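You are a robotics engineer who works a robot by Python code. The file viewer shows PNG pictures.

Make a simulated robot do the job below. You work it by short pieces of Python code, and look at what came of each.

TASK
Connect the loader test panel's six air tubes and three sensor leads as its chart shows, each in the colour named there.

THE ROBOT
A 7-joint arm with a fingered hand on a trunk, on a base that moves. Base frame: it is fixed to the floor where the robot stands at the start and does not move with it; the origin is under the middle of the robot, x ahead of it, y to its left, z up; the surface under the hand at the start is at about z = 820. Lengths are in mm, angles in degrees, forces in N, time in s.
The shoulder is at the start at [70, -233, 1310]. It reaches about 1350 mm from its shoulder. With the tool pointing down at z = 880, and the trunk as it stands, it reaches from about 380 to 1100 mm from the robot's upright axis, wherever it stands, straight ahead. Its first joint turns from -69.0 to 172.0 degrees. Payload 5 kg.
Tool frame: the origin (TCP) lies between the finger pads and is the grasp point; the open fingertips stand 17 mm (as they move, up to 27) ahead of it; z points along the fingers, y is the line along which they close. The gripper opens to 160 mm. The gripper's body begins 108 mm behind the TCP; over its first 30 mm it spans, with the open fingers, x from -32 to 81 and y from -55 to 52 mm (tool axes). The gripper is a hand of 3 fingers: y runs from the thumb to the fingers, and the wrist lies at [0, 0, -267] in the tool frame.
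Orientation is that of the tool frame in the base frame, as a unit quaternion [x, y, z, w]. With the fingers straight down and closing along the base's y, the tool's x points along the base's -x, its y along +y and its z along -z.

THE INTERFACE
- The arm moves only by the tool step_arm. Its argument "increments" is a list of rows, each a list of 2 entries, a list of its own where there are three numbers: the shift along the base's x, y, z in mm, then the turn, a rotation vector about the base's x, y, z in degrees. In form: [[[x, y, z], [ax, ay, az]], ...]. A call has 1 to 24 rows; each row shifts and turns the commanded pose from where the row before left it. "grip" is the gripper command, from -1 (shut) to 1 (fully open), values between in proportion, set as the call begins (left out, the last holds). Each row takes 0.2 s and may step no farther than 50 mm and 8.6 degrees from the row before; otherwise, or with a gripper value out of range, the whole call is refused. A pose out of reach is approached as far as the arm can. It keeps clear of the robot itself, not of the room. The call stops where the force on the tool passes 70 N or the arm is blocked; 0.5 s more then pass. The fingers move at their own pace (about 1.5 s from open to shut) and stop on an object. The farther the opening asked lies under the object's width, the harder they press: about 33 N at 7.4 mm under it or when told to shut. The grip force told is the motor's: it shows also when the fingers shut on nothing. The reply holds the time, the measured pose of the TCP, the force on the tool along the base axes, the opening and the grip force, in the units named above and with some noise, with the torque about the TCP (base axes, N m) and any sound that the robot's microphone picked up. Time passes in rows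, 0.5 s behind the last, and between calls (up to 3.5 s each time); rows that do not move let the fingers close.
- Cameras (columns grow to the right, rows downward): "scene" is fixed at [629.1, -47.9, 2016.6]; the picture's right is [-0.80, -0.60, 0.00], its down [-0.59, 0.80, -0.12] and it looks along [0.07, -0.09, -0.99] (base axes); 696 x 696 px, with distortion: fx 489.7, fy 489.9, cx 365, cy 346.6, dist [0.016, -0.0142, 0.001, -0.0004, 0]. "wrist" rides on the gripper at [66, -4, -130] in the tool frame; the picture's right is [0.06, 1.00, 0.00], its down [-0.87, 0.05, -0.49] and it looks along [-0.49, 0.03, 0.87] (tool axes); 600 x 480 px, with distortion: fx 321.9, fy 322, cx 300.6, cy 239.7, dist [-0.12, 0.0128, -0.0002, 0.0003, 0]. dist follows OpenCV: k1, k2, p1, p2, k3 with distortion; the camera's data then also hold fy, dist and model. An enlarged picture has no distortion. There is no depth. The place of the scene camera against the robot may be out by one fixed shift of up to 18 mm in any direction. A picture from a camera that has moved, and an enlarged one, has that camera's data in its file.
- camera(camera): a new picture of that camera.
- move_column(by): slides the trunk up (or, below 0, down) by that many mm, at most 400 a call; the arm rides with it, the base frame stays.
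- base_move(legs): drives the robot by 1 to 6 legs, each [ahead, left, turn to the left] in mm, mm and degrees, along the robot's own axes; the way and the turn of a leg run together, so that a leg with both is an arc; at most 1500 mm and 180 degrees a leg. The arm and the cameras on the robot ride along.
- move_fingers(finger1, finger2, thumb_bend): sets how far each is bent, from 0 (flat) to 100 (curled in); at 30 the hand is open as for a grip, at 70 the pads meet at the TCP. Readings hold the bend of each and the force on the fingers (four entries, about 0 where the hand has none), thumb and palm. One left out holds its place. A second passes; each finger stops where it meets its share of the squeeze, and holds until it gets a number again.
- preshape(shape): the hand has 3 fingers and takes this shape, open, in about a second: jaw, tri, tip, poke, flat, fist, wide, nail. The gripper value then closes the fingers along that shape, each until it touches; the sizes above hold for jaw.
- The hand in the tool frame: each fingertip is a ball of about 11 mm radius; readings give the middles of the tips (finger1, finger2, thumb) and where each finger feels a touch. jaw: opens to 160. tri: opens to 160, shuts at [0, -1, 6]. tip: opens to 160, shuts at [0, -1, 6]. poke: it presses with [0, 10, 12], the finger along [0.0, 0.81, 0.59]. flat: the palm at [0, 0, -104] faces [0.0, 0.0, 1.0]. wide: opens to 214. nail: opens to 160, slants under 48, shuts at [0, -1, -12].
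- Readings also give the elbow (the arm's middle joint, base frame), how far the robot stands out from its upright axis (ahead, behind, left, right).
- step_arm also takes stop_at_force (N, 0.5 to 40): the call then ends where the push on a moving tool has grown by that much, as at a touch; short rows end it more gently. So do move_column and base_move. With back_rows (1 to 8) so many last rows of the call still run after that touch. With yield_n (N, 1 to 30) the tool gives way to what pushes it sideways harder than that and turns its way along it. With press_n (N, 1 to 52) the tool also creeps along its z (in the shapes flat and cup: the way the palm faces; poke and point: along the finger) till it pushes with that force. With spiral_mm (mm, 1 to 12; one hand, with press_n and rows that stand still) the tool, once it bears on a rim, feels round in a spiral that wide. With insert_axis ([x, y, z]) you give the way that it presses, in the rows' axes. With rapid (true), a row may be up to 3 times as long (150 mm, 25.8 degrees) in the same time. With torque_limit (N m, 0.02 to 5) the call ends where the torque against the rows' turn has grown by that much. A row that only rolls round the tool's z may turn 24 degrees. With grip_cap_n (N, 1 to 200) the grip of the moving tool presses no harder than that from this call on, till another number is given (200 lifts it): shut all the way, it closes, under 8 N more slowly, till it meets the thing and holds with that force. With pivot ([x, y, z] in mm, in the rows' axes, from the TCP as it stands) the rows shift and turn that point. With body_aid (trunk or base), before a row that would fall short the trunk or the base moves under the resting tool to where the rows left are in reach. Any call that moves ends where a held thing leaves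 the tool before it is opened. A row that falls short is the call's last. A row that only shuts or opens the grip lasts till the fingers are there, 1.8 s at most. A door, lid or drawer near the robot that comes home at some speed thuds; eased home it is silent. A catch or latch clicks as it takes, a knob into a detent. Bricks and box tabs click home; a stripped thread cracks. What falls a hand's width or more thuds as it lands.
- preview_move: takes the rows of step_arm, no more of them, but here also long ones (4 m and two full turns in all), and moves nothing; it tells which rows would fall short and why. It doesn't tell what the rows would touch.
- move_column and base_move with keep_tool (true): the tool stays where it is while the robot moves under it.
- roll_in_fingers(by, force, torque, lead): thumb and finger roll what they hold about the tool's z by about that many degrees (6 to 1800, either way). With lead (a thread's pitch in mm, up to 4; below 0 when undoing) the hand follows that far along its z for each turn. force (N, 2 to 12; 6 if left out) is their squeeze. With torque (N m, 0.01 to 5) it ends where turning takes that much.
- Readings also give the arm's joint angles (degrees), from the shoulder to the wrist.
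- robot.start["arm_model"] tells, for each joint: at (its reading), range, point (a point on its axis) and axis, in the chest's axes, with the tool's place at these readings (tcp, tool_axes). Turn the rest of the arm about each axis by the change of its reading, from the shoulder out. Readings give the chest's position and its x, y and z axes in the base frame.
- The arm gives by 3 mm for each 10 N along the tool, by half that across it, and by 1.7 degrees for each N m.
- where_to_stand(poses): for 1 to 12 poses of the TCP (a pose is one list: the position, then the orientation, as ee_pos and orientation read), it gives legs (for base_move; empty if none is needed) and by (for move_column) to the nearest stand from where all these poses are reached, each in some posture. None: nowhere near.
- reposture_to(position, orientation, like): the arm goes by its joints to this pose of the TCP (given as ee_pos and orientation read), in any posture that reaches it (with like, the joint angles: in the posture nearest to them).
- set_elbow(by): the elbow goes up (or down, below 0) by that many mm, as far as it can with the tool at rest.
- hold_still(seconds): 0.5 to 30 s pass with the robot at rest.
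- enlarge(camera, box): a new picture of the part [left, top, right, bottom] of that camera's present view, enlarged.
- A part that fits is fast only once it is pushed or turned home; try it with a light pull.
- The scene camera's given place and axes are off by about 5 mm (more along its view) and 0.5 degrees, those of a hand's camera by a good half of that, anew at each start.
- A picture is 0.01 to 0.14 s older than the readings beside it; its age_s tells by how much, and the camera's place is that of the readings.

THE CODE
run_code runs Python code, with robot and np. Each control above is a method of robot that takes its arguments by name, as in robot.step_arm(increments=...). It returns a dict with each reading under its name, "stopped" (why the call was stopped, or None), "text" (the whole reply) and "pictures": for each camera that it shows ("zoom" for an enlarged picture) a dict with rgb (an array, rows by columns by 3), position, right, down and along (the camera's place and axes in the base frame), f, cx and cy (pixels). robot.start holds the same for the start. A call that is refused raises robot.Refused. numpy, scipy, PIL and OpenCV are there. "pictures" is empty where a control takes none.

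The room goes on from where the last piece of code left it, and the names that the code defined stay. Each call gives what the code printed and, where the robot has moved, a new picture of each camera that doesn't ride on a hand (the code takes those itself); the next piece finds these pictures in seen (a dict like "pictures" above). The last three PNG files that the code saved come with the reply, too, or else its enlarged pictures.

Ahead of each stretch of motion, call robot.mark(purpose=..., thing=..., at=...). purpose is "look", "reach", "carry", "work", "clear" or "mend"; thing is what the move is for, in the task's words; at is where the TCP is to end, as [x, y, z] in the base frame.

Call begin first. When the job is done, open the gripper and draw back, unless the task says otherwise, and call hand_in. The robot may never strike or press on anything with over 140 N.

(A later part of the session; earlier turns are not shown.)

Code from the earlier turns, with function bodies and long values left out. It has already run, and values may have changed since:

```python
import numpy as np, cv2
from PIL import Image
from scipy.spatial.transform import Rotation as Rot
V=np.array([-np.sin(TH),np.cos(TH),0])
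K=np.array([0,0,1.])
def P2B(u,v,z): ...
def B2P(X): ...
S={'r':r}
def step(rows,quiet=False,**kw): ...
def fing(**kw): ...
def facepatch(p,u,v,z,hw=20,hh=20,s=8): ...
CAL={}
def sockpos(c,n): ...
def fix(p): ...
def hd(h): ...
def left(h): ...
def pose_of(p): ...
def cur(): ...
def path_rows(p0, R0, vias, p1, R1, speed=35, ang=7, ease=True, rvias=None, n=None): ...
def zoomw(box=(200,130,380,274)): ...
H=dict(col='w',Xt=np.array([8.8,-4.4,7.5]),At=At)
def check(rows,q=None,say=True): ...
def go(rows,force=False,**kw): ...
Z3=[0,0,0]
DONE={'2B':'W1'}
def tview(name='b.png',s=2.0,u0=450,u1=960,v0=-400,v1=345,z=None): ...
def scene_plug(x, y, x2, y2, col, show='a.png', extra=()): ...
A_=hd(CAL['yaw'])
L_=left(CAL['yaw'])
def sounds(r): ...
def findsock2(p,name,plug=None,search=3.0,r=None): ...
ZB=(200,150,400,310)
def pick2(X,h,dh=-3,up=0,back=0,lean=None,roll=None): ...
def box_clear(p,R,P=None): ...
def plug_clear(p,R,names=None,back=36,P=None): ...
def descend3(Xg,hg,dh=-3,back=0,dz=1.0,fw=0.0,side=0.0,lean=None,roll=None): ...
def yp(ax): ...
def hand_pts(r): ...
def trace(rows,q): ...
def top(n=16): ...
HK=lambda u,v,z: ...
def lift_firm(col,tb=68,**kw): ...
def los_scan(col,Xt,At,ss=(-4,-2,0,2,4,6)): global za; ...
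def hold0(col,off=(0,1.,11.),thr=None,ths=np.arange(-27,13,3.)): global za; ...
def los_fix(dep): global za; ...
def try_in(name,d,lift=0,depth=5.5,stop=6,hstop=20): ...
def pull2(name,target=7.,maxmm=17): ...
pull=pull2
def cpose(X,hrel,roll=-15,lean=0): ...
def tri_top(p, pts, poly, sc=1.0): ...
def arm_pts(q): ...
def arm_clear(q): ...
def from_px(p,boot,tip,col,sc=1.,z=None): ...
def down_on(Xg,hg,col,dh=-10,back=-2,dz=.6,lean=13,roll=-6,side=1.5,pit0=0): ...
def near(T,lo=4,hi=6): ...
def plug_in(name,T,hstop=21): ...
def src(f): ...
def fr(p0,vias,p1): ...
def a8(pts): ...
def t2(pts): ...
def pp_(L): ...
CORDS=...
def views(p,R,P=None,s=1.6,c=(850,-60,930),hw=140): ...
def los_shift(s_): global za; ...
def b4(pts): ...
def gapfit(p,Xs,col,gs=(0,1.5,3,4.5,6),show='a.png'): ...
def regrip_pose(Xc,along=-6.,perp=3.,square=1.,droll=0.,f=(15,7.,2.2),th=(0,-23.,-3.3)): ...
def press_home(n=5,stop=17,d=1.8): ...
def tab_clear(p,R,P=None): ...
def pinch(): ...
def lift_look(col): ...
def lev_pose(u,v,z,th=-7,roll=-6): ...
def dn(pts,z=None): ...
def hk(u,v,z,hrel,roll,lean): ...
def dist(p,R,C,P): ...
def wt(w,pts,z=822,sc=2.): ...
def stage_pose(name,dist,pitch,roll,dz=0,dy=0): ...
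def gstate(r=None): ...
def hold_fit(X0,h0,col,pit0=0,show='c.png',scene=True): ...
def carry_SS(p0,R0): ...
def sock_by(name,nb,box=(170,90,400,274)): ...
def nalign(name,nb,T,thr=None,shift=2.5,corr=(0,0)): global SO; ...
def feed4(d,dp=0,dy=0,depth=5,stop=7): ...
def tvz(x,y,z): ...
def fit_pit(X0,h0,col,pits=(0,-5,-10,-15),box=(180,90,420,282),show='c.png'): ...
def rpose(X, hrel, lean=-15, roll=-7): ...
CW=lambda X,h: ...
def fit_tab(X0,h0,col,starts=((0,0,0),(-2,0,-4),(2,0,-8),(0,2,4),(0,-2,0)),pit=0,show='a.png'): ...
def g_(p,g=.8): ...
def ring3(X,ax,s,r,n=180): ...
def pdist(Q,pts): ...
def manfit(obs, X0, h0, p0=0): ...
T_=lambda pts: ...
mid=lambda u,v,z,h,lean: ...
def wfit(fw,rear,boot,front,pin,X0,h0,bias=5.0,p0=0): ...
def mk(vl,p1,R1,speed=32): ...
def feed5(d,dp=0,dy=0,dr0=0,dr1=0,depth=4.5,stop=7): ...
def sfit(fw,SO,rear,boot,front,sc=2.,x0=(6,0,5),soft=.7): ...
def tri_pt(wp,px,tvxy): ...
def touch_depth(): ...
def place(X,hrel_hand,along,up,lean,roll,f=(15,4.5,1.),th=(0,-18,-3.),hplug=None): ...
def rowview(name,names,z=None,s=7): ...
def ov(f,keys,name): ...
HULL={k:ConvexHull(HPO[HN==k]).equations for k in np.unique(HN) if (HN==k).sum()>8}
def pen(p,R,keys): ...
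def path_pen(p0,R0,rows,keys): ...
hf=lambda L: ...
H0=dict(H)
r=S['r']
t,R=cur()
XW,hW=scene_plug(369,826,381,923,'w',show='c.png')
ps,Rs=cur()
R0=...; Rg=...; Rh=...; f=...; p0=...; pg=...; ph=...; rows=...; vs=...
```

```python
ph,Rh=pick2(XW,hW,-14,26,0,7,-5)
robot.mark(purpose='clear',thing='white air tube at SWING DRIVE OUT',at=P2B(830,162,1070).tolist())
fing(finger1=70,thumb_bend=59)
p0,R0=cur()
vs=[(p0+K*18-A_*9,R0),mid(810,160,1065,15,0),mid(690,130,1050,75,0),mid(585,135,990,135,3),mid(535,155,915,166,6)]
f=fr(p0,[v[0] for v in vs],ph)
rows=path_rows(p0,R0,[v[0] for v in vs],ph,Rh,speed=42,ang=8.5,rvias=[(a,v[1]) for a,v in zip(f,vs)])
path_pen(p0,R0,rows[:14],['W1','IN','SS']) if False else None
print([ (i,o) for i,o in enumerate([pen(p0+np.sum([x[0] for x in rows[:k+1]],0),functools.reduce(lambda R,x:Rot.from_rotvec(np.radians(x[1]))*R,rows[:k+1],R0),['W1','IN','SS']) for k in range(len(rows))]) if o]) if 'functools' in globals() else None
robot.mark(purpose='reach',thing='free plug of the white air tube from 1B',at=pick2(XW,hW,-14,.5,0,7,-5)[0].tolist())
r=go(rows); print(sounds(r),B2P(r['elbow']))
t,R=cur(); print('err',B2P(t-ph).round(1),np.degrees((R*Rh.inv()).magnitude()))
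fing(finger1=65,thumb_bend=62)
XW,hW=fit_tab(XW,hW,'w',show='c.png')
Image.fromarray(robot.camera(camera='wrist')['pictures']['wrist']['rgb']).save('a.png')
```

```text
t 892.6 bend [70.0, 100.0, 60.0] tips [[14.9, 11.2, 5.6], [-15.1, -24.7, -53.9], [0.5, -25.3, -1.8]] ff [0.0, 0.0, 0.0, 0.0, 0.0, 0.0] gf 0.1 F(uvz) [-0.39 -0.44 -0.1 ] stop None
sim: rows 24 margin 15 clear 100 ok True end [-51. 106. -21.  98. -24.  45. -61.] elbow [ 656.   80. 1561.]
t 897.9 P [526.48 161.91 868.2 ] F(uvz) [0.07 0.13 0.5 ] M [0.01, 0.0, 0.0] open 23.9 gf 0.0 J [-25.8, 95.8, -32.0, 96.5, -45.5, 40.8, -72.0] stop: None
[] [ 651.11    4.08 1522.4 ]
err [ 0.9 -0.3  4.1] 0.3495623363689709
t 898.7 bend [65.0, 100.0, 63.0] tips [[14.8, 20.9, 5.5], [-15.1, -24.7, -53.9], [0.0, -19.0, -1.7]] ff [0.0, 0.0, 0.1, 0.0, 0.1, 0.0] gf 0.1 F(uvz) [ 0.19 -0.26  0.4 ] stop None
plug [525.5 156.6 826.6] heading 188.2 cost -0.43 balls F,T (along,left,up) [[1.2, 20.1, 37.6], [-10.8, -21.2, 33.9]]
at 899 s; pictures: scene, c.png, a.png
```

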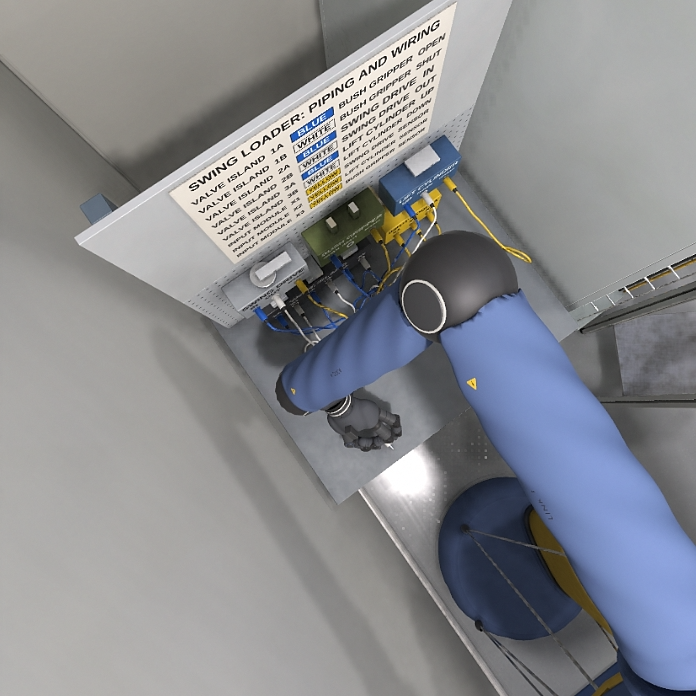

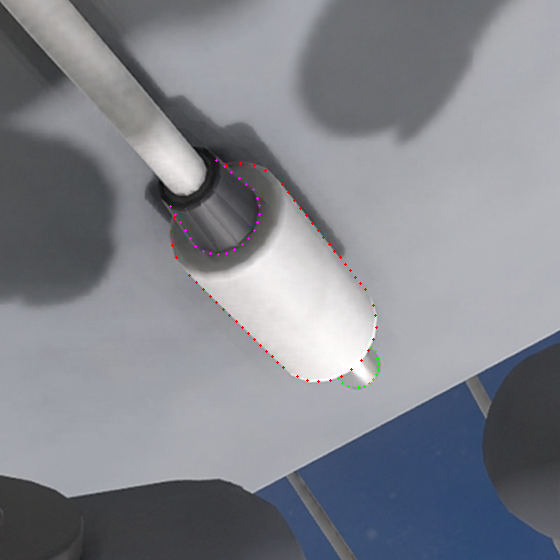

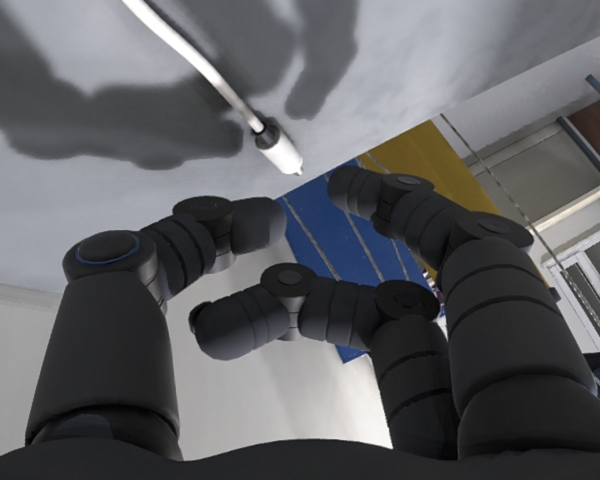

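```python
r=descend3(XW+left(hW)*1.0,hW,dh=-13.5,back=-0.6,dz=0.3,lean=7,roll=-5.5)
t,R=cur(); ft=t+R.apply(np.array(r['fingertips']))[[0,2]]-XW; print(np.round([ft@hd(hW),ft@left(hW),ft[:,2]],1).T.tolist())
X2,h2=fit_tab(XW,hW,'w',show='c.png')
```

```text
sim: rows 3 margin 31 clear 88 ok True end [-26.  90. -28.  93. -53.  37. -77.] elbow [ 653.  -26. 1471.]
t 900.5 P [525.71 161.04 838.8 ] F(uvz) [-0.4   0.92  0.7 ] M [0.01, -0.05, -0.02] open 27.3 gf 0.9 J [-26.1, 90.2, -27.7, 93.3, -52.8, 37.3, -76.8] stop: None
vs plan along,left,z [-0.1 -0.7 -2. ] ff [0.0, 0.0, 0.1, 0.1, 0.9, 0.0] [None, None, array([548., 198., 819.])]
[[1.5, 21.2, 6.3], [-10.9, -19.0, 5.6]]
plug [522.1 158.5 826.6] heading 181.1 cost -0.3 balls F,T (along,left,up) [[-4.5, 23.1, 6.3], [-11.8, -18.2, 5.6]]
at 901 s; pictures: scene, c.png
```

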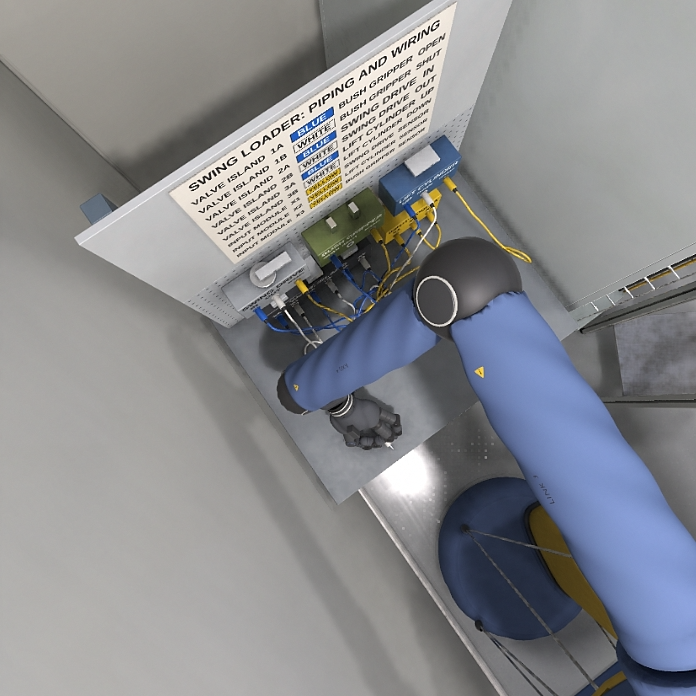

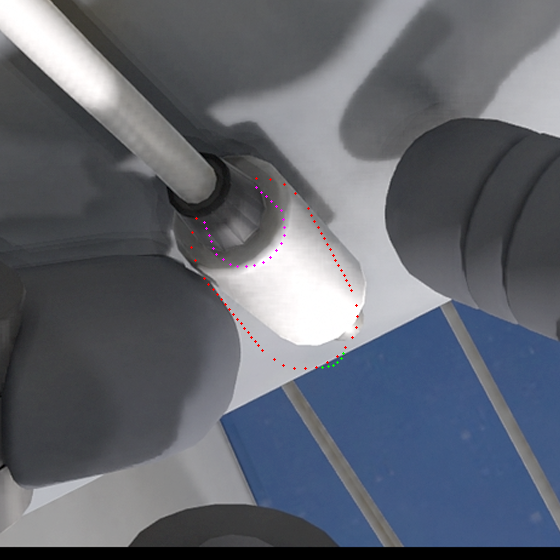

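```python
r=fing(finger1=76); print(r.get('touch'))
robot.mark(purpose='carry',thing='white air tube plug from 1B to BUSH GRIPPER SHUT',at=(sockpos(CAL,'SHUT')-A_*35+K*12).tolist())
r=step([[(K*4).tolist(),Z3],[(K*5).tolist(),Z3]]); print(r['finger forces'],r.get('touch'),r['fingertips'])
fw=fix(zoomw((240,160,360,256))); Image.fromarray(cv2.resize((255*(fw['rgb']/255.)**.9).astype(np.uint8),None,fx=2,fy=2,interpolation=cv2.INTER_CUBIC)).save('a.png')
o=tview('b.png')
```

```text
t 901.8 bend [73.0, 100.0, 62.0] tips [[15.0, 6.3, -0.3], [-15.1, -24.7, -53.9], [0.2, -18.3, -4.8]] ff [20.8, 0.0, 0.0, 0.1, 17.4, 0.1] gf 19.3 F(uvz) [-0.01  1.36  4.9 ] stop None
[[12.5, -0.4, 7.4], None, [6.8, -12.9, 7.8]]
t 902.7 P [526.05 160.94 846.7 ] F(uvz) [ 0.6  -0.23 -0.3 ] M [0.03, -0.01, -0.04] open 13.6 gf 16.6 J [-26.5, 92.2, -28.9, 94.5, -50.0, 38.3, -75.2] stop: None
[16.0, 0.0, 0.0, 0.0, 16.8, 0.0] [[10.8, 0.8, 6.5], None, [7.1, -11.8, 7.1]] [[15.1, 7.0, -0.7], [-15.1, -24.7, -53.9], [0.2, -16.6, -3.8]]
at 903 s; pictures: scene, a.png, b.png
```

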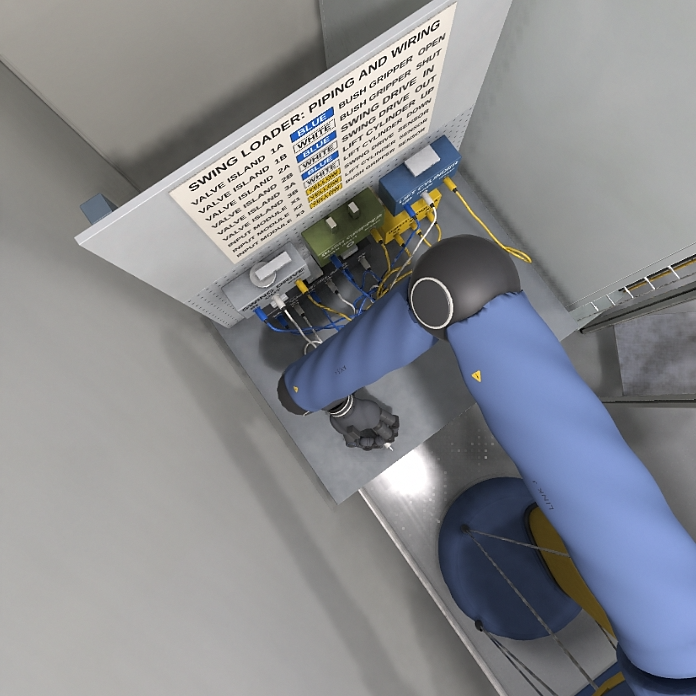

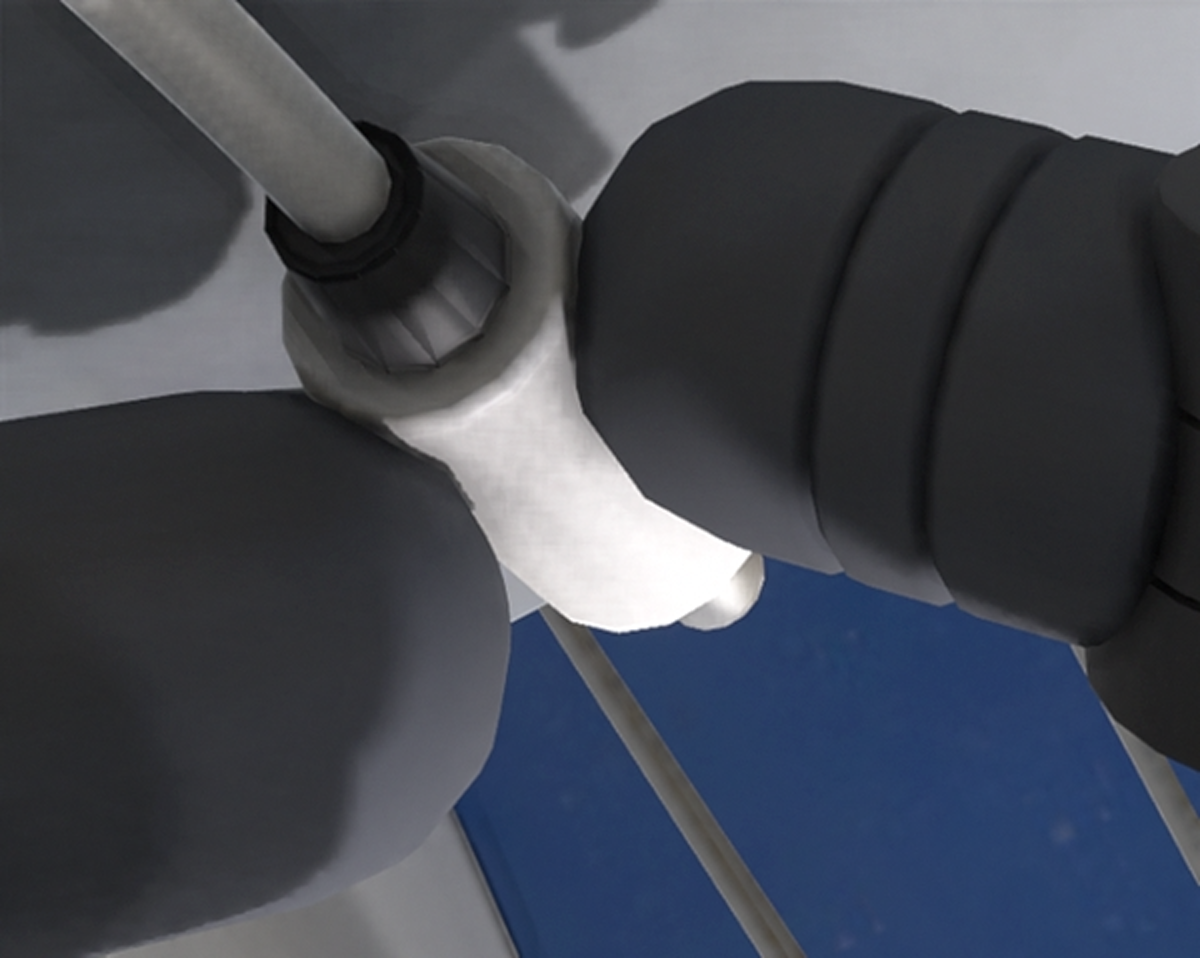

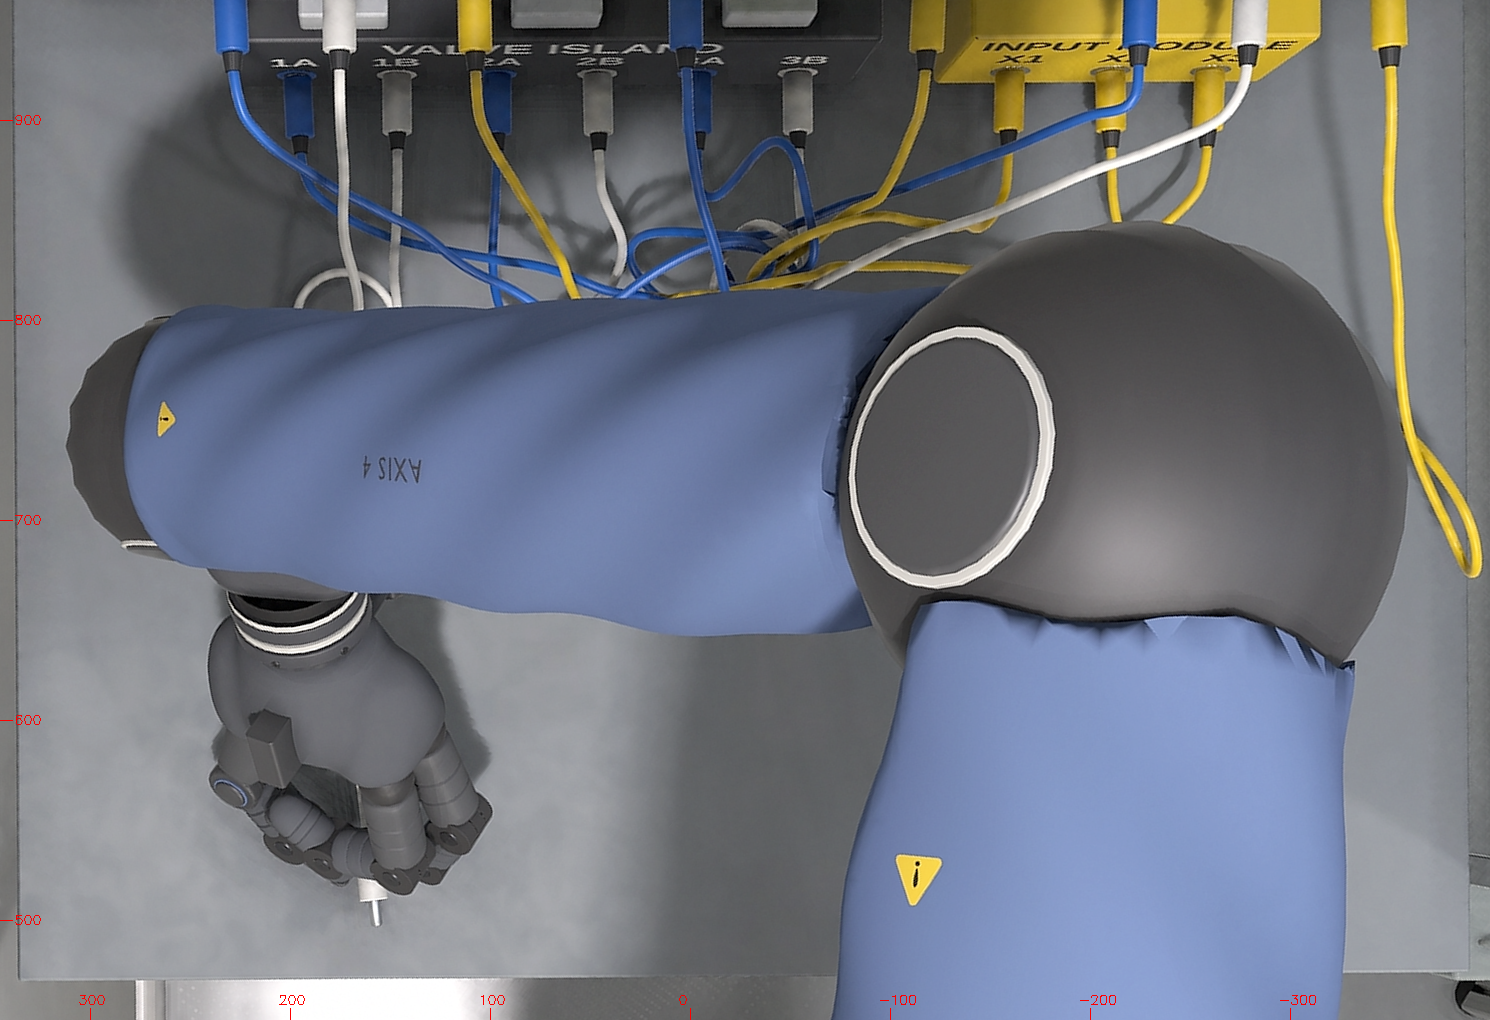

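```python
obs=(hf([(282,300),(283,340),(300,385),(420,146),(447,137),(500,147)]),hf((343,201)),hf([(572,622),(618,633),(672,623),(720,594),(752,553)]),hf([(690,628),(720,628),(748,610),(764,575)]))
X,h_,p_=wfit(fw,*obs,XW+K*8,hW,bias=3.0); H['col']='w'; H0=dict(H); Pc=hand_pts(S['r'])
CORDS['OPEN']=T_([(686,68,1024),(690,130,1020),(705,200,1000),(722,285,965)]); CORDS['GS']=T_([(926,70,1024),(915,130,1018),(885,195,995),(820,225,965),(760,270,940)]); CORDS['SS']=T_([(476,70,1024),(485,130,1018),(540,215,990),(575,295,955)])
p0,R0=cur(); SOFF=V*0.3-K*0.6
for pitch,roll in ((0,-5),(-4,-5),(-8,-5),(-4,-9)):
    p1,R1=stage_pose('SHUT',-12,pitch,roll,dy=0); print(pitch,roll,box_clear(p1,R1,Pc),plug_clear(p1,R1,P=Pc))
p1,R1=stage_pose('SHUT',9,-5,-6,dy=1,dz=-1.5)
rows=mk([(530,155,880,180,0,-5),(562,125,960,145,0,-5),(630,70,1030,90,0,-5),(720,15,1058,35,-3,-5),(795,-14,1052,6,-5,-6),(845,-20,1033,1,-5,-6)],p1,R1,speed=36)
print(len(rows)); path_pen(p0,R0,rows,['W1','IN','SS','OPEN','GS']); ok,q=check(rows); trace(rows,None)
```

```text
plug [521.2 159.5 832.6] heading rel 186.9 pitch 3.3 rms 0.08
[ 6.74 -3.7   9.61] [-0.66  0.4   0.64]
  N 16.0 16.8 tips [15.1  7.  -0.7] [  0.2 -16.6  -3.8] dist 28.1 touch [10.8, 0.8, 6.5] [7.1, -11.8, 7.1] apart 13.1 | ahead 8.6 off 8.3
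0 -5 (7.9, 'f1d') {'GS': (7.5, 'thd'), 'OPEN': (8.9, 'f1d')}
-4 -5 (5.7, 'f1d') {'GS': (10.2, 'thd'), 'OPEN': (11.0, 'f1d')}
-8 -5 (3.5, 'f1d') {'GS': (11.4, 'thd'), 'OPEN': (13.1, 'f1d')}
-4 -9 (5.9, 'f1d') {'GS': (13.1, 'thmid'), 'OPEN': (8.3, 'f1d')}
26
0 [525. 160. 857.] wall 119 {}
0 [526. 160. 867.] wall 122 {}
1 [529. 157. 883.] wall 130 {}
1 [531. 155. 898.] wall 135 {}
2 [534. 153. 908.] wall 142 {}
2 [537. 150. 918.] wall 149 {}
3 [541. 147. 928.] wall 158 {}
3 [545. 143. 937.] wall 167 {}
4 [549. 139. 947.] wall 177 {}
4 [553. 135. 956.] wall 186 {}
5 [558. 130. 964.] wall 197 {}
5 [563. 126. 972.] wall 207 {}
6 [567. 122. 979.] wall 214 {}
6 [571. 119. 985.] wall 221 {}
7 [576. 115. 991.] wall 228 {}
7 [580. 111. 997.] wall 236 {}
8 [ 585.  107. 1003.] wall 243 {}
8 [ 590.  102. 1009.] wall 248 {}
9 [ 595.   98. 1014.] wall 254 {}
9 [ 601.   94. 1019.] wall 259 {}
10 [ 606.   89. 1024.] wall 265 {}
10 [ 612.   85. 1029.] wall 271 {}
11 [ 617.   80. 1033.] wall 275 {}
11 [ 623.   76. 1038.] wall 278 {}
12 [ 629.   72. 1041.] wall 281 {}
12 [ 635.   67. 1044.] wall 284 {}
13 [ 641.   63. 1047.] wall 287 {}
13 [ 647.   59. 1050.] wall 290 {}
14 [ 653.   54. 1053.] wall 293 {}
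14 [ 660.   50. 1056.] wall 290 {}
15 [ 666.   46. 1058.] wall 287 {}
15 [ 673.   41. 1061.] wall 285 {}
16 [ 680.   37. 1063.] wall 284 {}
16 [ 687.   33. 1065.] wall 284 {}
17 [ 694.   29. 1067.] wall 284 {}
17 [ 701.   25. 1068.] wall 285 {}
18 [ 708.   21. 1069.] wall 288 {}
18 [ 715.   17. 1070.] wall 289 {}
19 [ 724.   13. 1070.] wall 288 {}
19 [ 733.    8. 1070.] wall 287 {}
20 [ 744.    4. 1069.] wall 287 {}
20 [ 754.   -1. 1069.] wall 287 {}
21 [ 765.   -5. 1068.] wall 288 {}
21 [ 776.   -9. 1067.] wall 290 {}
22 [ 787.  -12. 1065.] wall 293 {}
22 [ 798.  -15. 1064.] wall 296 {}
23 [ 814.  -18. 1058.] wall 297 {}
23 [ 831.  -20. 1051.] wall 296 {}
24 [ 847.  -21. 1046.] wall 296 {'OPEN': (17, 'f1tip')}
24 [ 864.  -22. 1040.] wall 296 {'OPEN': (13, 'f1tip'), 'GS': (18, 'thmid')}
25 [ 870.  -21. 1038.] wall 296 {'OPEN': (12, 'f1tip'), 'GS': (15, 'thd')}
25 [ 877.  -21. 1036.] wall 296 {'OPEN': (12, 'f1d'), 'GS': (12, 'thmid')}
sim: rows 26 margin 19 clear 100 ok True end [ 19. 122. -96. 110.  -2. -22. 105.] elbow [ 570. -125. 1750.]
     [-26.  99. -36.  99. -36.  40. -66.] 40 110 [ 655.    6. 1543.]
     [-10. 110. -66. 106.  -3.  42. -37.] 37 156 [ 635.   -5. 1652.]
     [  3. 115. -87. 110.  17.  38. -14.] 32 173 [ 612.  -52. 1700.]
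     [  12.  119. -102.  114.   30.   29.    5.] 28 211 [ 588.  -99. 1731.]
     [  19.  123. -112.  118.   37.   17.   21.] 24 182 [ 564. -138. 1753.]
     [  22.  126. -114.  122.   36.    2.   37.] 21 158 [ 542. -162. 1774.]
     [  22.  128. -111.  125.   29.  -14.   58.] 19 154 [ 530. -166. 1790.]
     [  20.  128. -102.  123.   12.  -25.   87.] 19 174 [ 537. -146. 1793.]
     [ 19. 123. -96. 112.  -2. -23. 105.] 24 157 [ 567. -127. 1756.]
     [ 19. 122. -96. 110.  -2. -22. 105.] 25 144 [ 570. -125. 1750.]
at 903 s; pictures: none, as the robot has not moved
```

```python
p0,R0=cur()
rows=mk([(530,155,878,176,0,-5),(560,125,960,142,0,-5),(625,70,1030,95,0,-5),(712,15,1058,47,-3,-5),(790,-14,1052,17,-5,-6),(845,-20,1033,5,-5,-6)],p1,R1,speed=42)
print(len(rows)); ok,q=check(rows)
p=p0.copy(); R=R0; worst=[]
for d_,rv in rows:
    p=p+d_; R=Rot.from_rotvec(np.radians(rv))*R; worst.append((pen(p,R,['W1','IN','SS','OPEN','GS']),box_clear(p,R,Pc)))
print(worst[-5:],[w for w in worst[:-5] if w[0]])
robot.mark(purpose='carry',thing='white air tube plug from 1B to BUSH GRIPPER SHUT',at=p1.tolist())
r=go(rows); print(r['finger forces'],r.get('touch'),sounds(r),B2P(r['elbow']))
za=zoomw(ZB); fw=fix(zoomw((240,160,360,256))); Image.fromarray(cv2.resize((255*(fw['rgb']/255.)**.8).astype(np.uint8),None,fx=2,fy=2,interpolation=cv2.INTER_CUBIC)).save('a.png')
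Image.fromarray(robot.camera(camera='wrist')['pictures']['wrist']['rgb']).save('b.png')
```

```text
24
sim: rows 24 margin 19 clear 104 ok True end [ 17. 122. -95. 110.  -1. -22. 105.] elbow [ 571. -120. 1751.]
[({}, (99, None)), ({}, (99, None)), ({}, (83.5, 'thtip')), ({'OPEN': (14, 'f1tip', [866.0, 25.0, 1023.0]), 'GS': (19, 'thmid', [849.0, -70.0, 1018.0])}, (41.7, 'f2m')), ({'OPEN': (12, 'f1d', [866.0, 25.0, 1023.0]), 'GS': (12, 'thmid', [859.0, -72.0, 1021.0])}, (25.5, 'f2m'))] []
sim: rows 24 margin 19 clear 104 ok True end [ 17. 122. -95. 110.  -1. -22. 105.] elbow [ 571. -120. 1751.]
t 908.9 P [ 879.43  -22.7  1035.5 ] F(uvz) [-0.13  0.07 -1.  ] M [-0.02, -0.03, -0.03] open 13.0 gf 16.5 J [19.3, 121.6, -96.5, 110.2, -0.7, -22.2, 104.6] stop: None
[16.2, 0.1, 0.1, 0.1, 16.2, 0.0] [[12.1, -0.1, 4.5], None, [6.7, -12.0, 8.0]] [] [ 565.03 -124.98 1748.2 ]
at 909 s; pictures: scene, a.png, b.png
```

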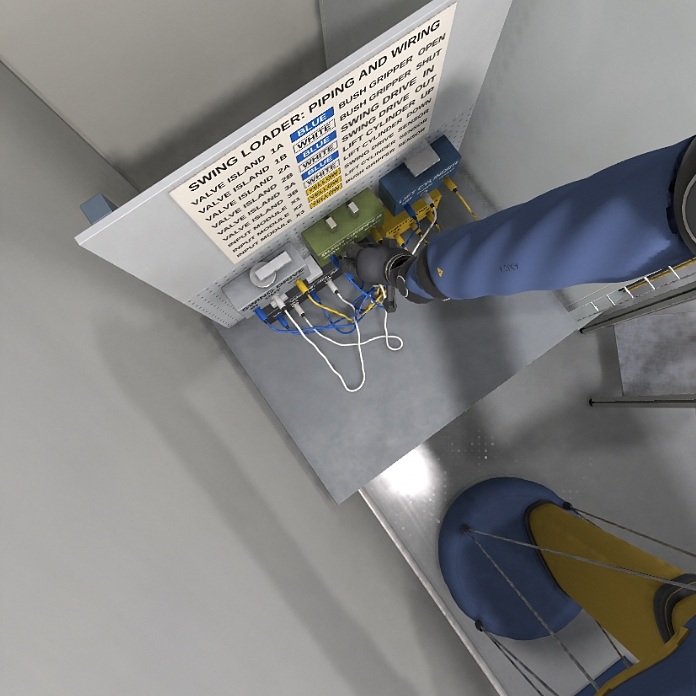

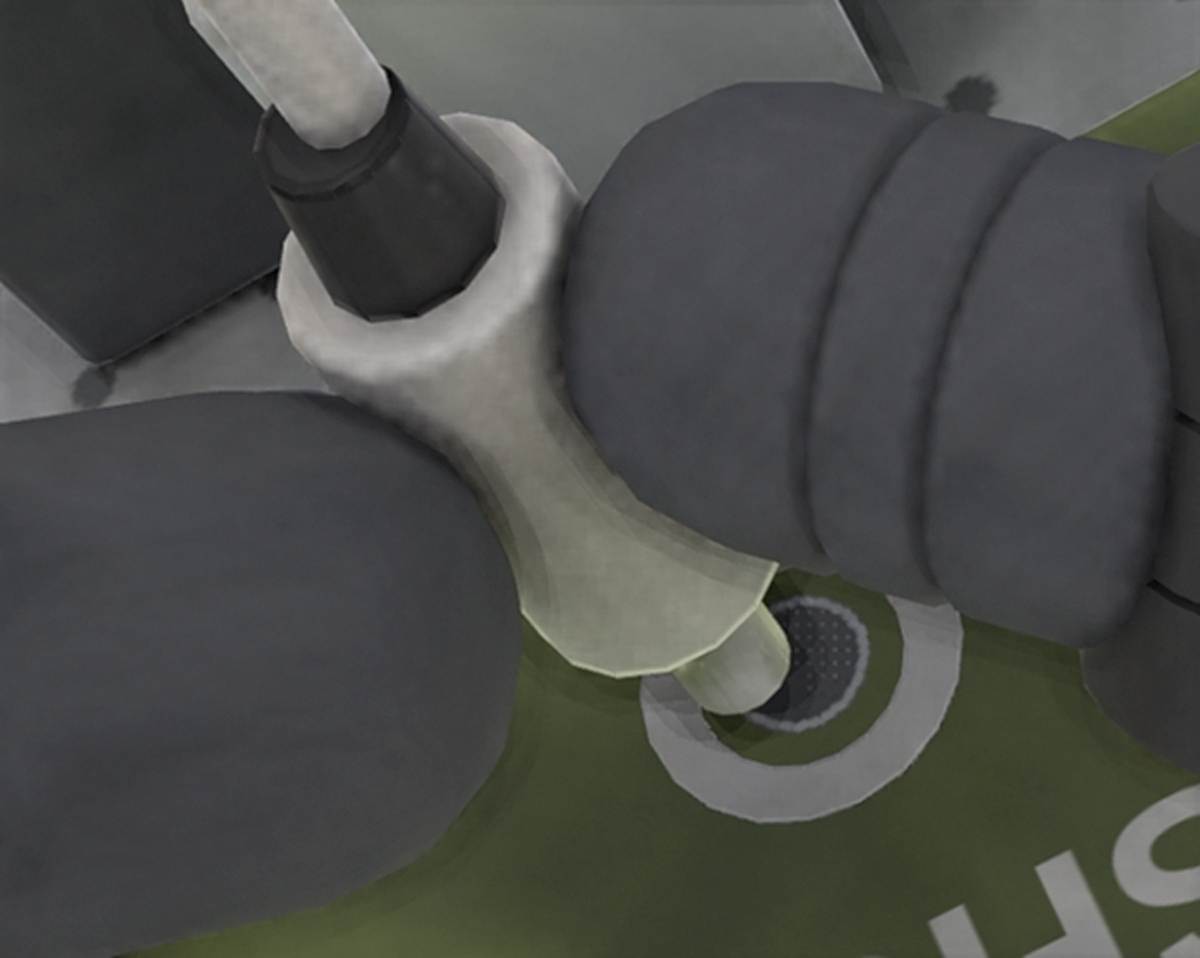

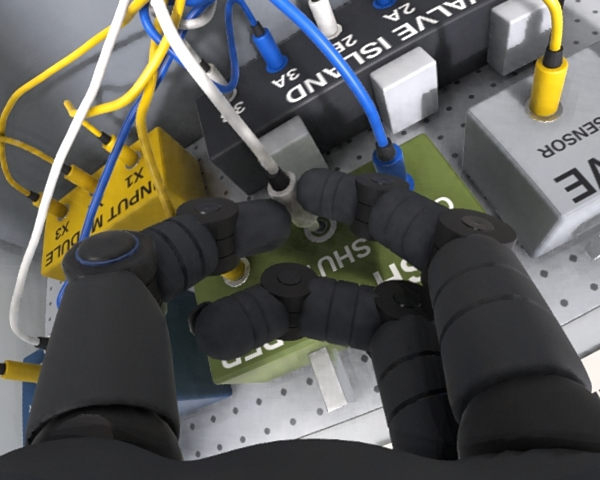

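```python
t,R=cur(); X0=t+R.apply(H0['Xt'])
obs=(hf([(290,233),(277,290),(290,340),(442,117),(466,113),(515,123)]),hf((330,126)),hf([(525,615),(570,660),(618,676),(668,671),(716,647),(755,608),(777,565)]),hf([(705,708),(730,714),(755,709),(780,690),(790,655)]))
for b in (0,2.5):
    X,h_,p_=wfit(fw,*obs,X0,-16.5,bias=b,p0=3); ax=H['ax']
    SO,sc,im=findsock2(za,'SHUT',(X,ax,'w'),3.75)
    d=SO-(X+ax*26); print('SO',B2P(SO),B2P(sockpos(CAL,'SHUT')),sc,'d',np.round([d@A_,d@L_,d[2]],1),yp(ax))
Image.fromarray(im).save('b.png'); print(B2P(fw['position'])-B2P(SO))
```

```text
plug [ 880.2  -20.5 1021.5] heading rel -0.4 pitch 6.5 rms 0.14
[ 5.52 -3.48 11.6 ] [-0.76  0.45  0.47]
  N 16.2 16.2 tips [15.1  7.  -0.7] [  0.2 -16.6  -3.8] dist 28.1 touch [12.1, -0.1, 4.5] [6.7, -12.0, 8.0] apart 13.5 | ahead 8.7 off 11.1
SO [ 911.26  -18.2  1022.46] [ 911.26  -19.93 1023.82] 0.9664963154118962 d [ 5.3  2.5 -2. ] [-0.69  6.51]
plug [ 880.2  -20.5 1021.5] heading rel -0.4 pitch 6.5 rms 0.14
[ 6.49 -3.5   9.29] [-0.76  0.45  0.47]
  N 16.2 16.2 tips [15.1  7.  -0.7] [  0.2 -16.6  -3.8] dist 28.1 touch [12.1, -0.1, 4.5] [6.7, -12.0, 8.0] apart 13.5 | ahead 6.8 off 9.5
SO [ 911.26  -18.21 1022.47] [ 911.26  -19.93 1023.82] 0.9513479686943374 d [ 7.3  2.1 -3.4] [-0.69  6.51]
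[-154.53   19.93   89.25]
at 909 s; pictures: b.png
```

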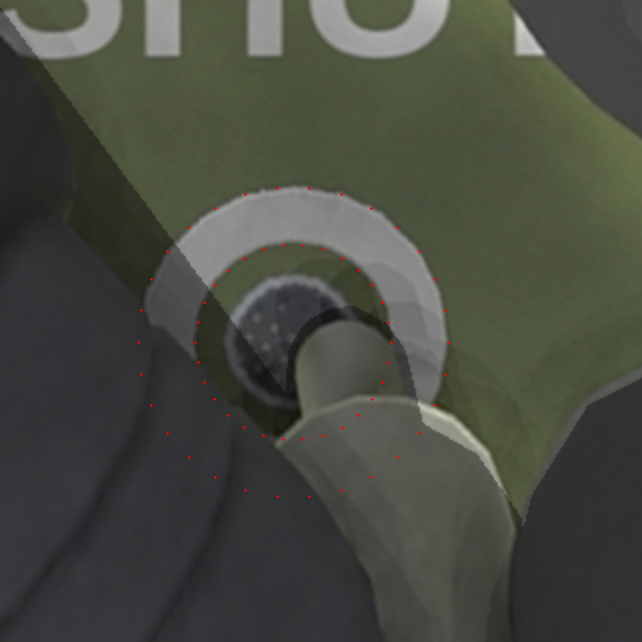

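```python
X,h_,p_=wfit(fw,*obs,X0,-16.5,bias=3.2,p0=3); ax=H['ax']
SO=SO+K*0.1
d=SO-(X+ax*26); print(np.round([d@A_,d@L_,d[2]],1))
t0,R0=pose_of(za); tip=X+ax*26
for dp,dr,dy in ((-3,0,1),(-4,0,1),(-5,0,1),(-4,0,2)):
    Rr=Rot.from_rotvec(np.radians(-L_*dp+A_*dr+K*dy)); pn=SO+A_*12+Rr.apply(t0-tip); print(dp,dr,dy,box_clear(pn,Rr*R0,Pc),box_clear(pn-A_*4,Rr*R0,Pc),plug_clear(pn,Rr*R0,P=Pc))
robot.mark(purpose='work',thing='white air tube plug into BUSH GRIPPER SHUT',at=(t0+d+A_*12).tolist())
dep,F,r=feed5(d,dp=-4.5,dy=1.5,dr0=0,dr1=0,depth=7,stop=6)
print(r['finger forces'],r.get('touch'))
za=zoomw(ZB); fw=fix(zoomw((240,160,360,256))); Image.fromarray(cv2.resize((255*(fw['rgb']/255.)**.7).astype(np.uint8),None,fx=2,fy=2,interpolation=cv2.INTER_CUBIC)).save('a.png')
im=facepatch(fw,*B2P(SO),hw=14,hh=14,s=20); Image.fromarray((255*(im/255.)**.6).astype(np.uint8)).save('c.png')
```

```text
plug [ 880.2  -20.5 1021.5] heading rel -0.4 pitch 6.5 rms 0.14
[ 6.76 -3.51  8.65] [-0.76  0.45  0.47]
  N 16.2 16.2 tips [15.1  7.  -0.7] [  0.2 -16.6  -3.8] dist 28.1 touch [12.1, -0.1, 4.5] [6.7, -12.0, 8.0] apart 13.5 | ahead 6.3 off 9.0
[ 7.8  2.  -3.7]
-3 0 1 (4.2, 'f1d') (8.2, 'f1d') {'GS': (8.0, 'thd'), 'OPEN': (6.5, 'f1d')}
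-4 0 1 (3.7, 'f1d') (7.7, 'f1d') {'GS': (6.2, 'thd'), 'OPEN': (7.0, 'f1d')}
-5 0 1 (3.3, 'f1d') (7.3, 'f1d') {'GS': (6.6, 'thd'), 'OPEN': (7.5, 'f1d')}
-4 0 2 (4.2, 'f1d') (8.2, 'f1d') {'GS': (5.6, 'thd'), 'OPEN': (7.3, 'f1d')}
t 910.7 P [ 889.37  -19.99 1033.  ] F(uvz) [ 0.   0.  -0.1] M [0.01, -0.04, 0.0] open 12.8 gf 17.1 J [18.8, 121.7, -95.3, 107.2, -2.4, -14.6, 104.0] stop: stopped in row 7: the force on the tool changed by as much as was asked; the commanded pose now lies on the row's line, as far along as the tool got
   fed [ 8.2  2.4 -5.1] pin depth by hand 0.4 F 0.0 []
[16.9, 0.0, 0.0, 0.0, 17.2, 0.0] [[10.6, 0.2, 4.9], None, [6.4, -12.1, 7.7]]
at 911 s; pictures: scene, a.png, c.png
```

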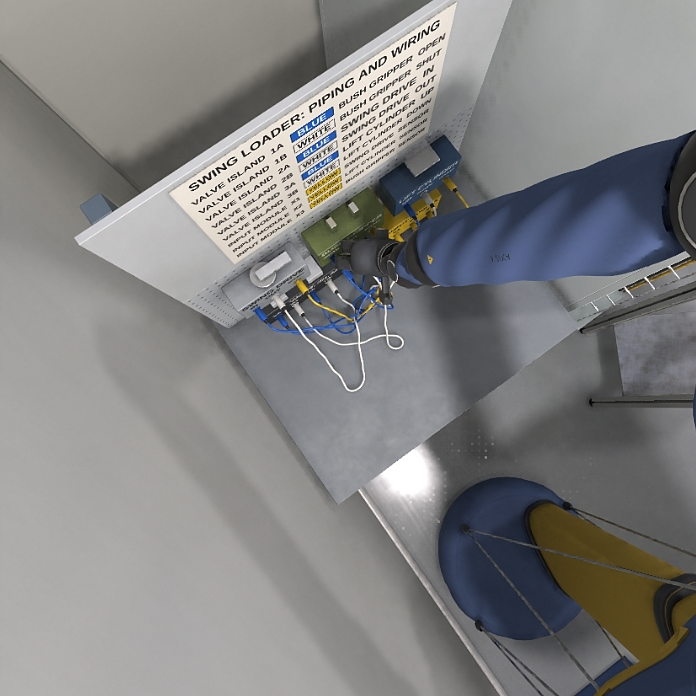

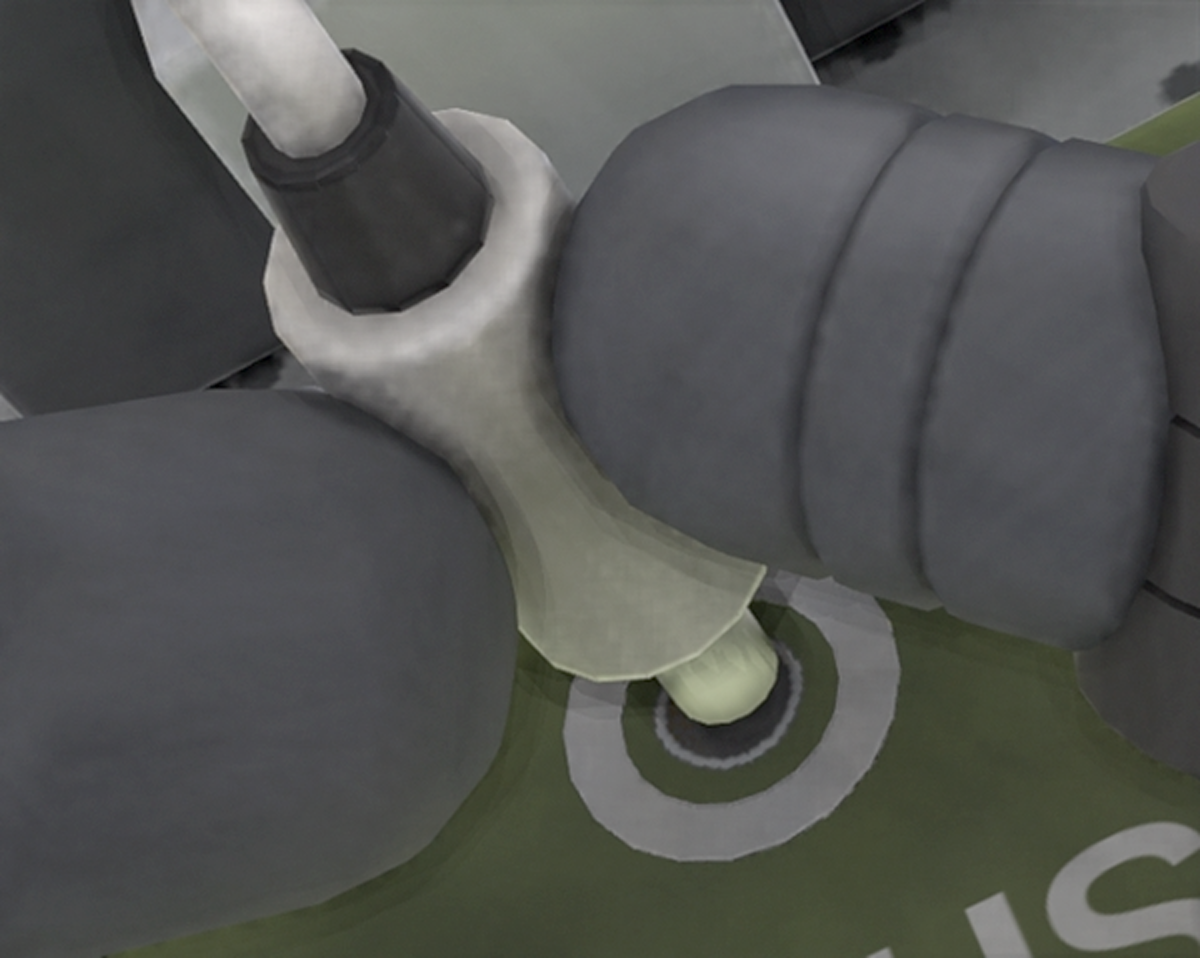

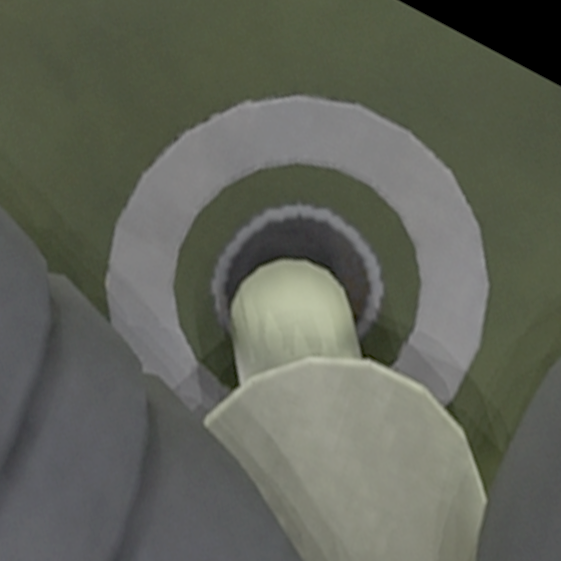

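```python
t0,R0=cur()
r=step([[(-A_*0.5+K*1.35-L_*0.3).tolist(),Z3]]+[[(A_*1.6).tolist(),Z3]]*6,stop_at_force=7)
t,R=cur(); print('moved',B2P(t-t0).round(1),r['finger forces'],r.get('touch'),sounds(r))
za=zoomw(ZB); fw=fix(zoomw((240,160,360,256))); Image.fromarray(cv2.resize((255*(fw['rgb']/255.)**.7).astype(np.uint8),None,fx=2,fy=2,interpolation=cv2.INTER_CUBIC)).save('a.png')
im=facepatch(fw,*B2P(SO),hw=14,hh=14,s=20); Image.fromarray((255*(im/255.)**.6).astype(np.uint8)).save('c.png')
```

```text
t 912.5 P [ 893.96  -21.58 1034.  ] F(uvz) [-4.49  0.26 -1.7 ] M [0.04, 0.05, 0.04] open 12.8 gf 17.9 J [18.8, 121.5, -95.1, 106.2, -2.6, -13.5, 104.0] stop: None
moved [ 7.7 -0.3  2.7] [17.8, 0.0, 0.0, 0.0, 17.5, 0.0] [[10.8, 0.0, 5.5], None, [6.5, -12.9, 8.1]] []
at 912 s; pictures: scene, a.png, c.png
```

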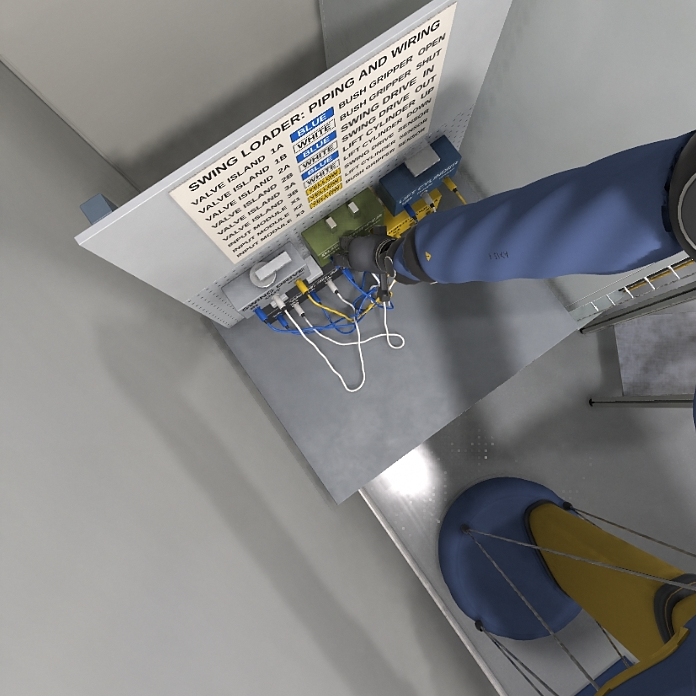

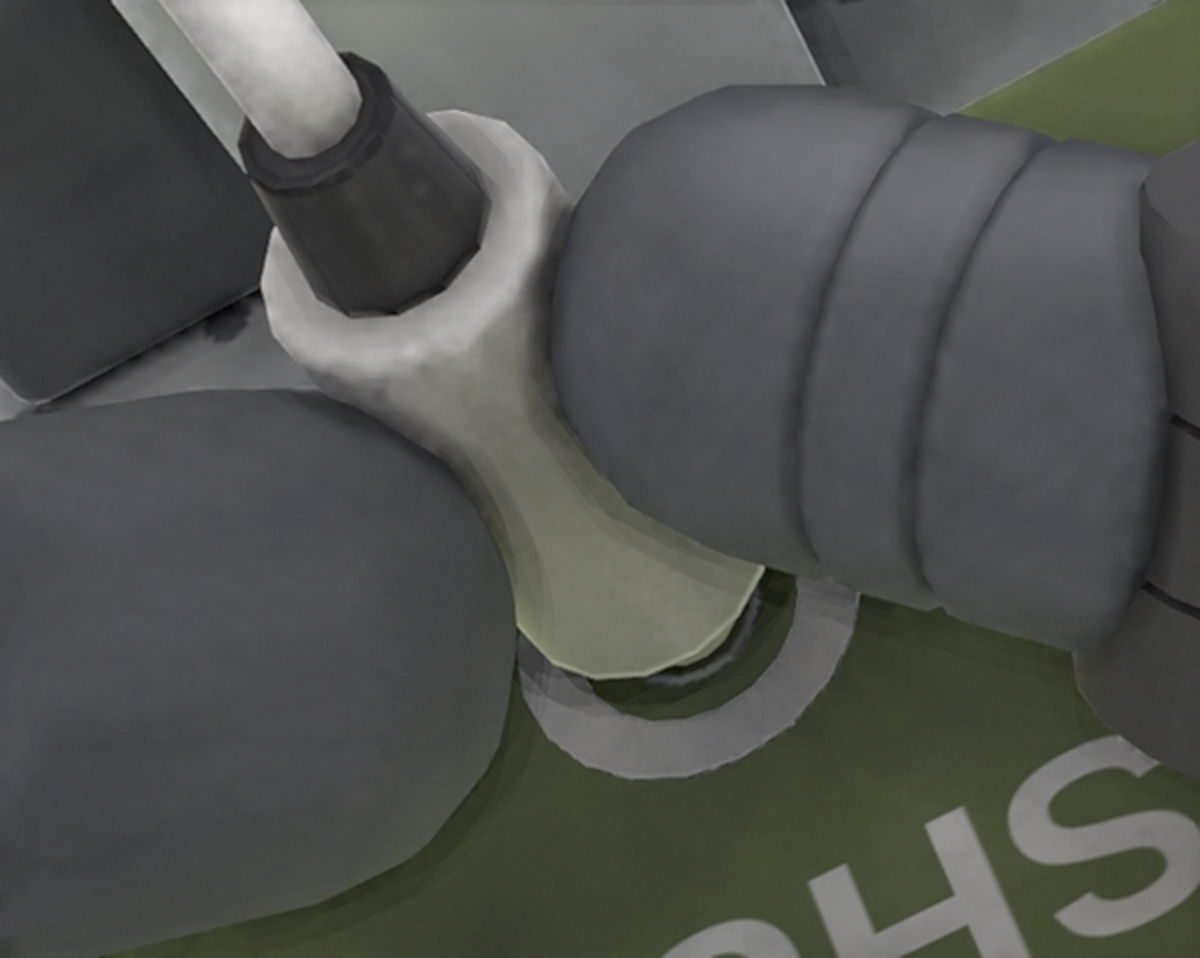

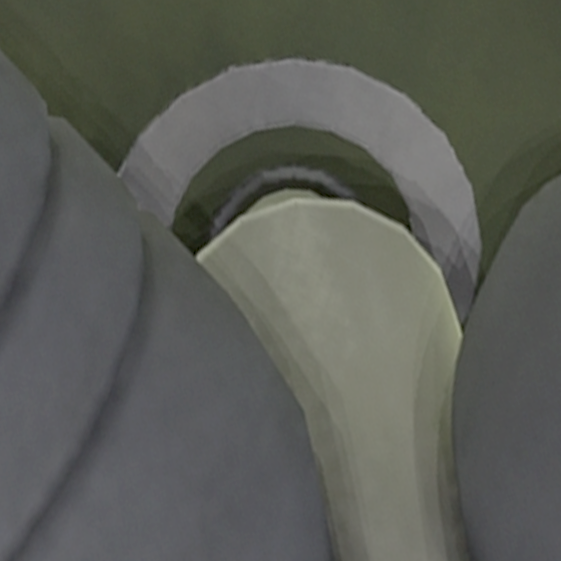

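```python
t0,R0=cur()
robot.mark(purpose='work',thing='press white air tube plug home in BUSH GRIPPER SHUT',at=(t0+A_*6).tolist())
r=step([[(A_*1.8+K*0.1).tolist(),Z3]]*6,stop_at_force=13)
t,R=cur(); print('moved',B2P(t-t0).round(1),r['finger forces'],r.get('touch'),sounds(r))
za=zoomw(ZB); fw=fix(zoomw((240,160,360,256))); Image.fromarray(cv2.resize((255*(fw['rgb']/255.)**.7).astype(np.uint8),None,fx=2,fy=2,interpolation=cv2.INTER_CUBIC)).save('a.png')
```

```text
t 914.2 P [ 902.75  -16.19 1036.8 ] F(uvz) [-10.5    6.02   2.8 ] M [0.11, -0.15, 0.0] open 12.8 gf 11.0 J [18.9, 121.2, -94.8, 105.0, -2.8, -12.7, 104.1] stop: None
moved [ 8.   2.6 -1. ] [12.9, 4.8, 0.0, 0.1, 4.3, 0.0] [[10.9, -4.4, 7.0], [-20.9, 19.8, -32.6], [6.5, -16.0, 4.7]] ['heard: snap']
at 914 s; pictures: scene, a.png
```

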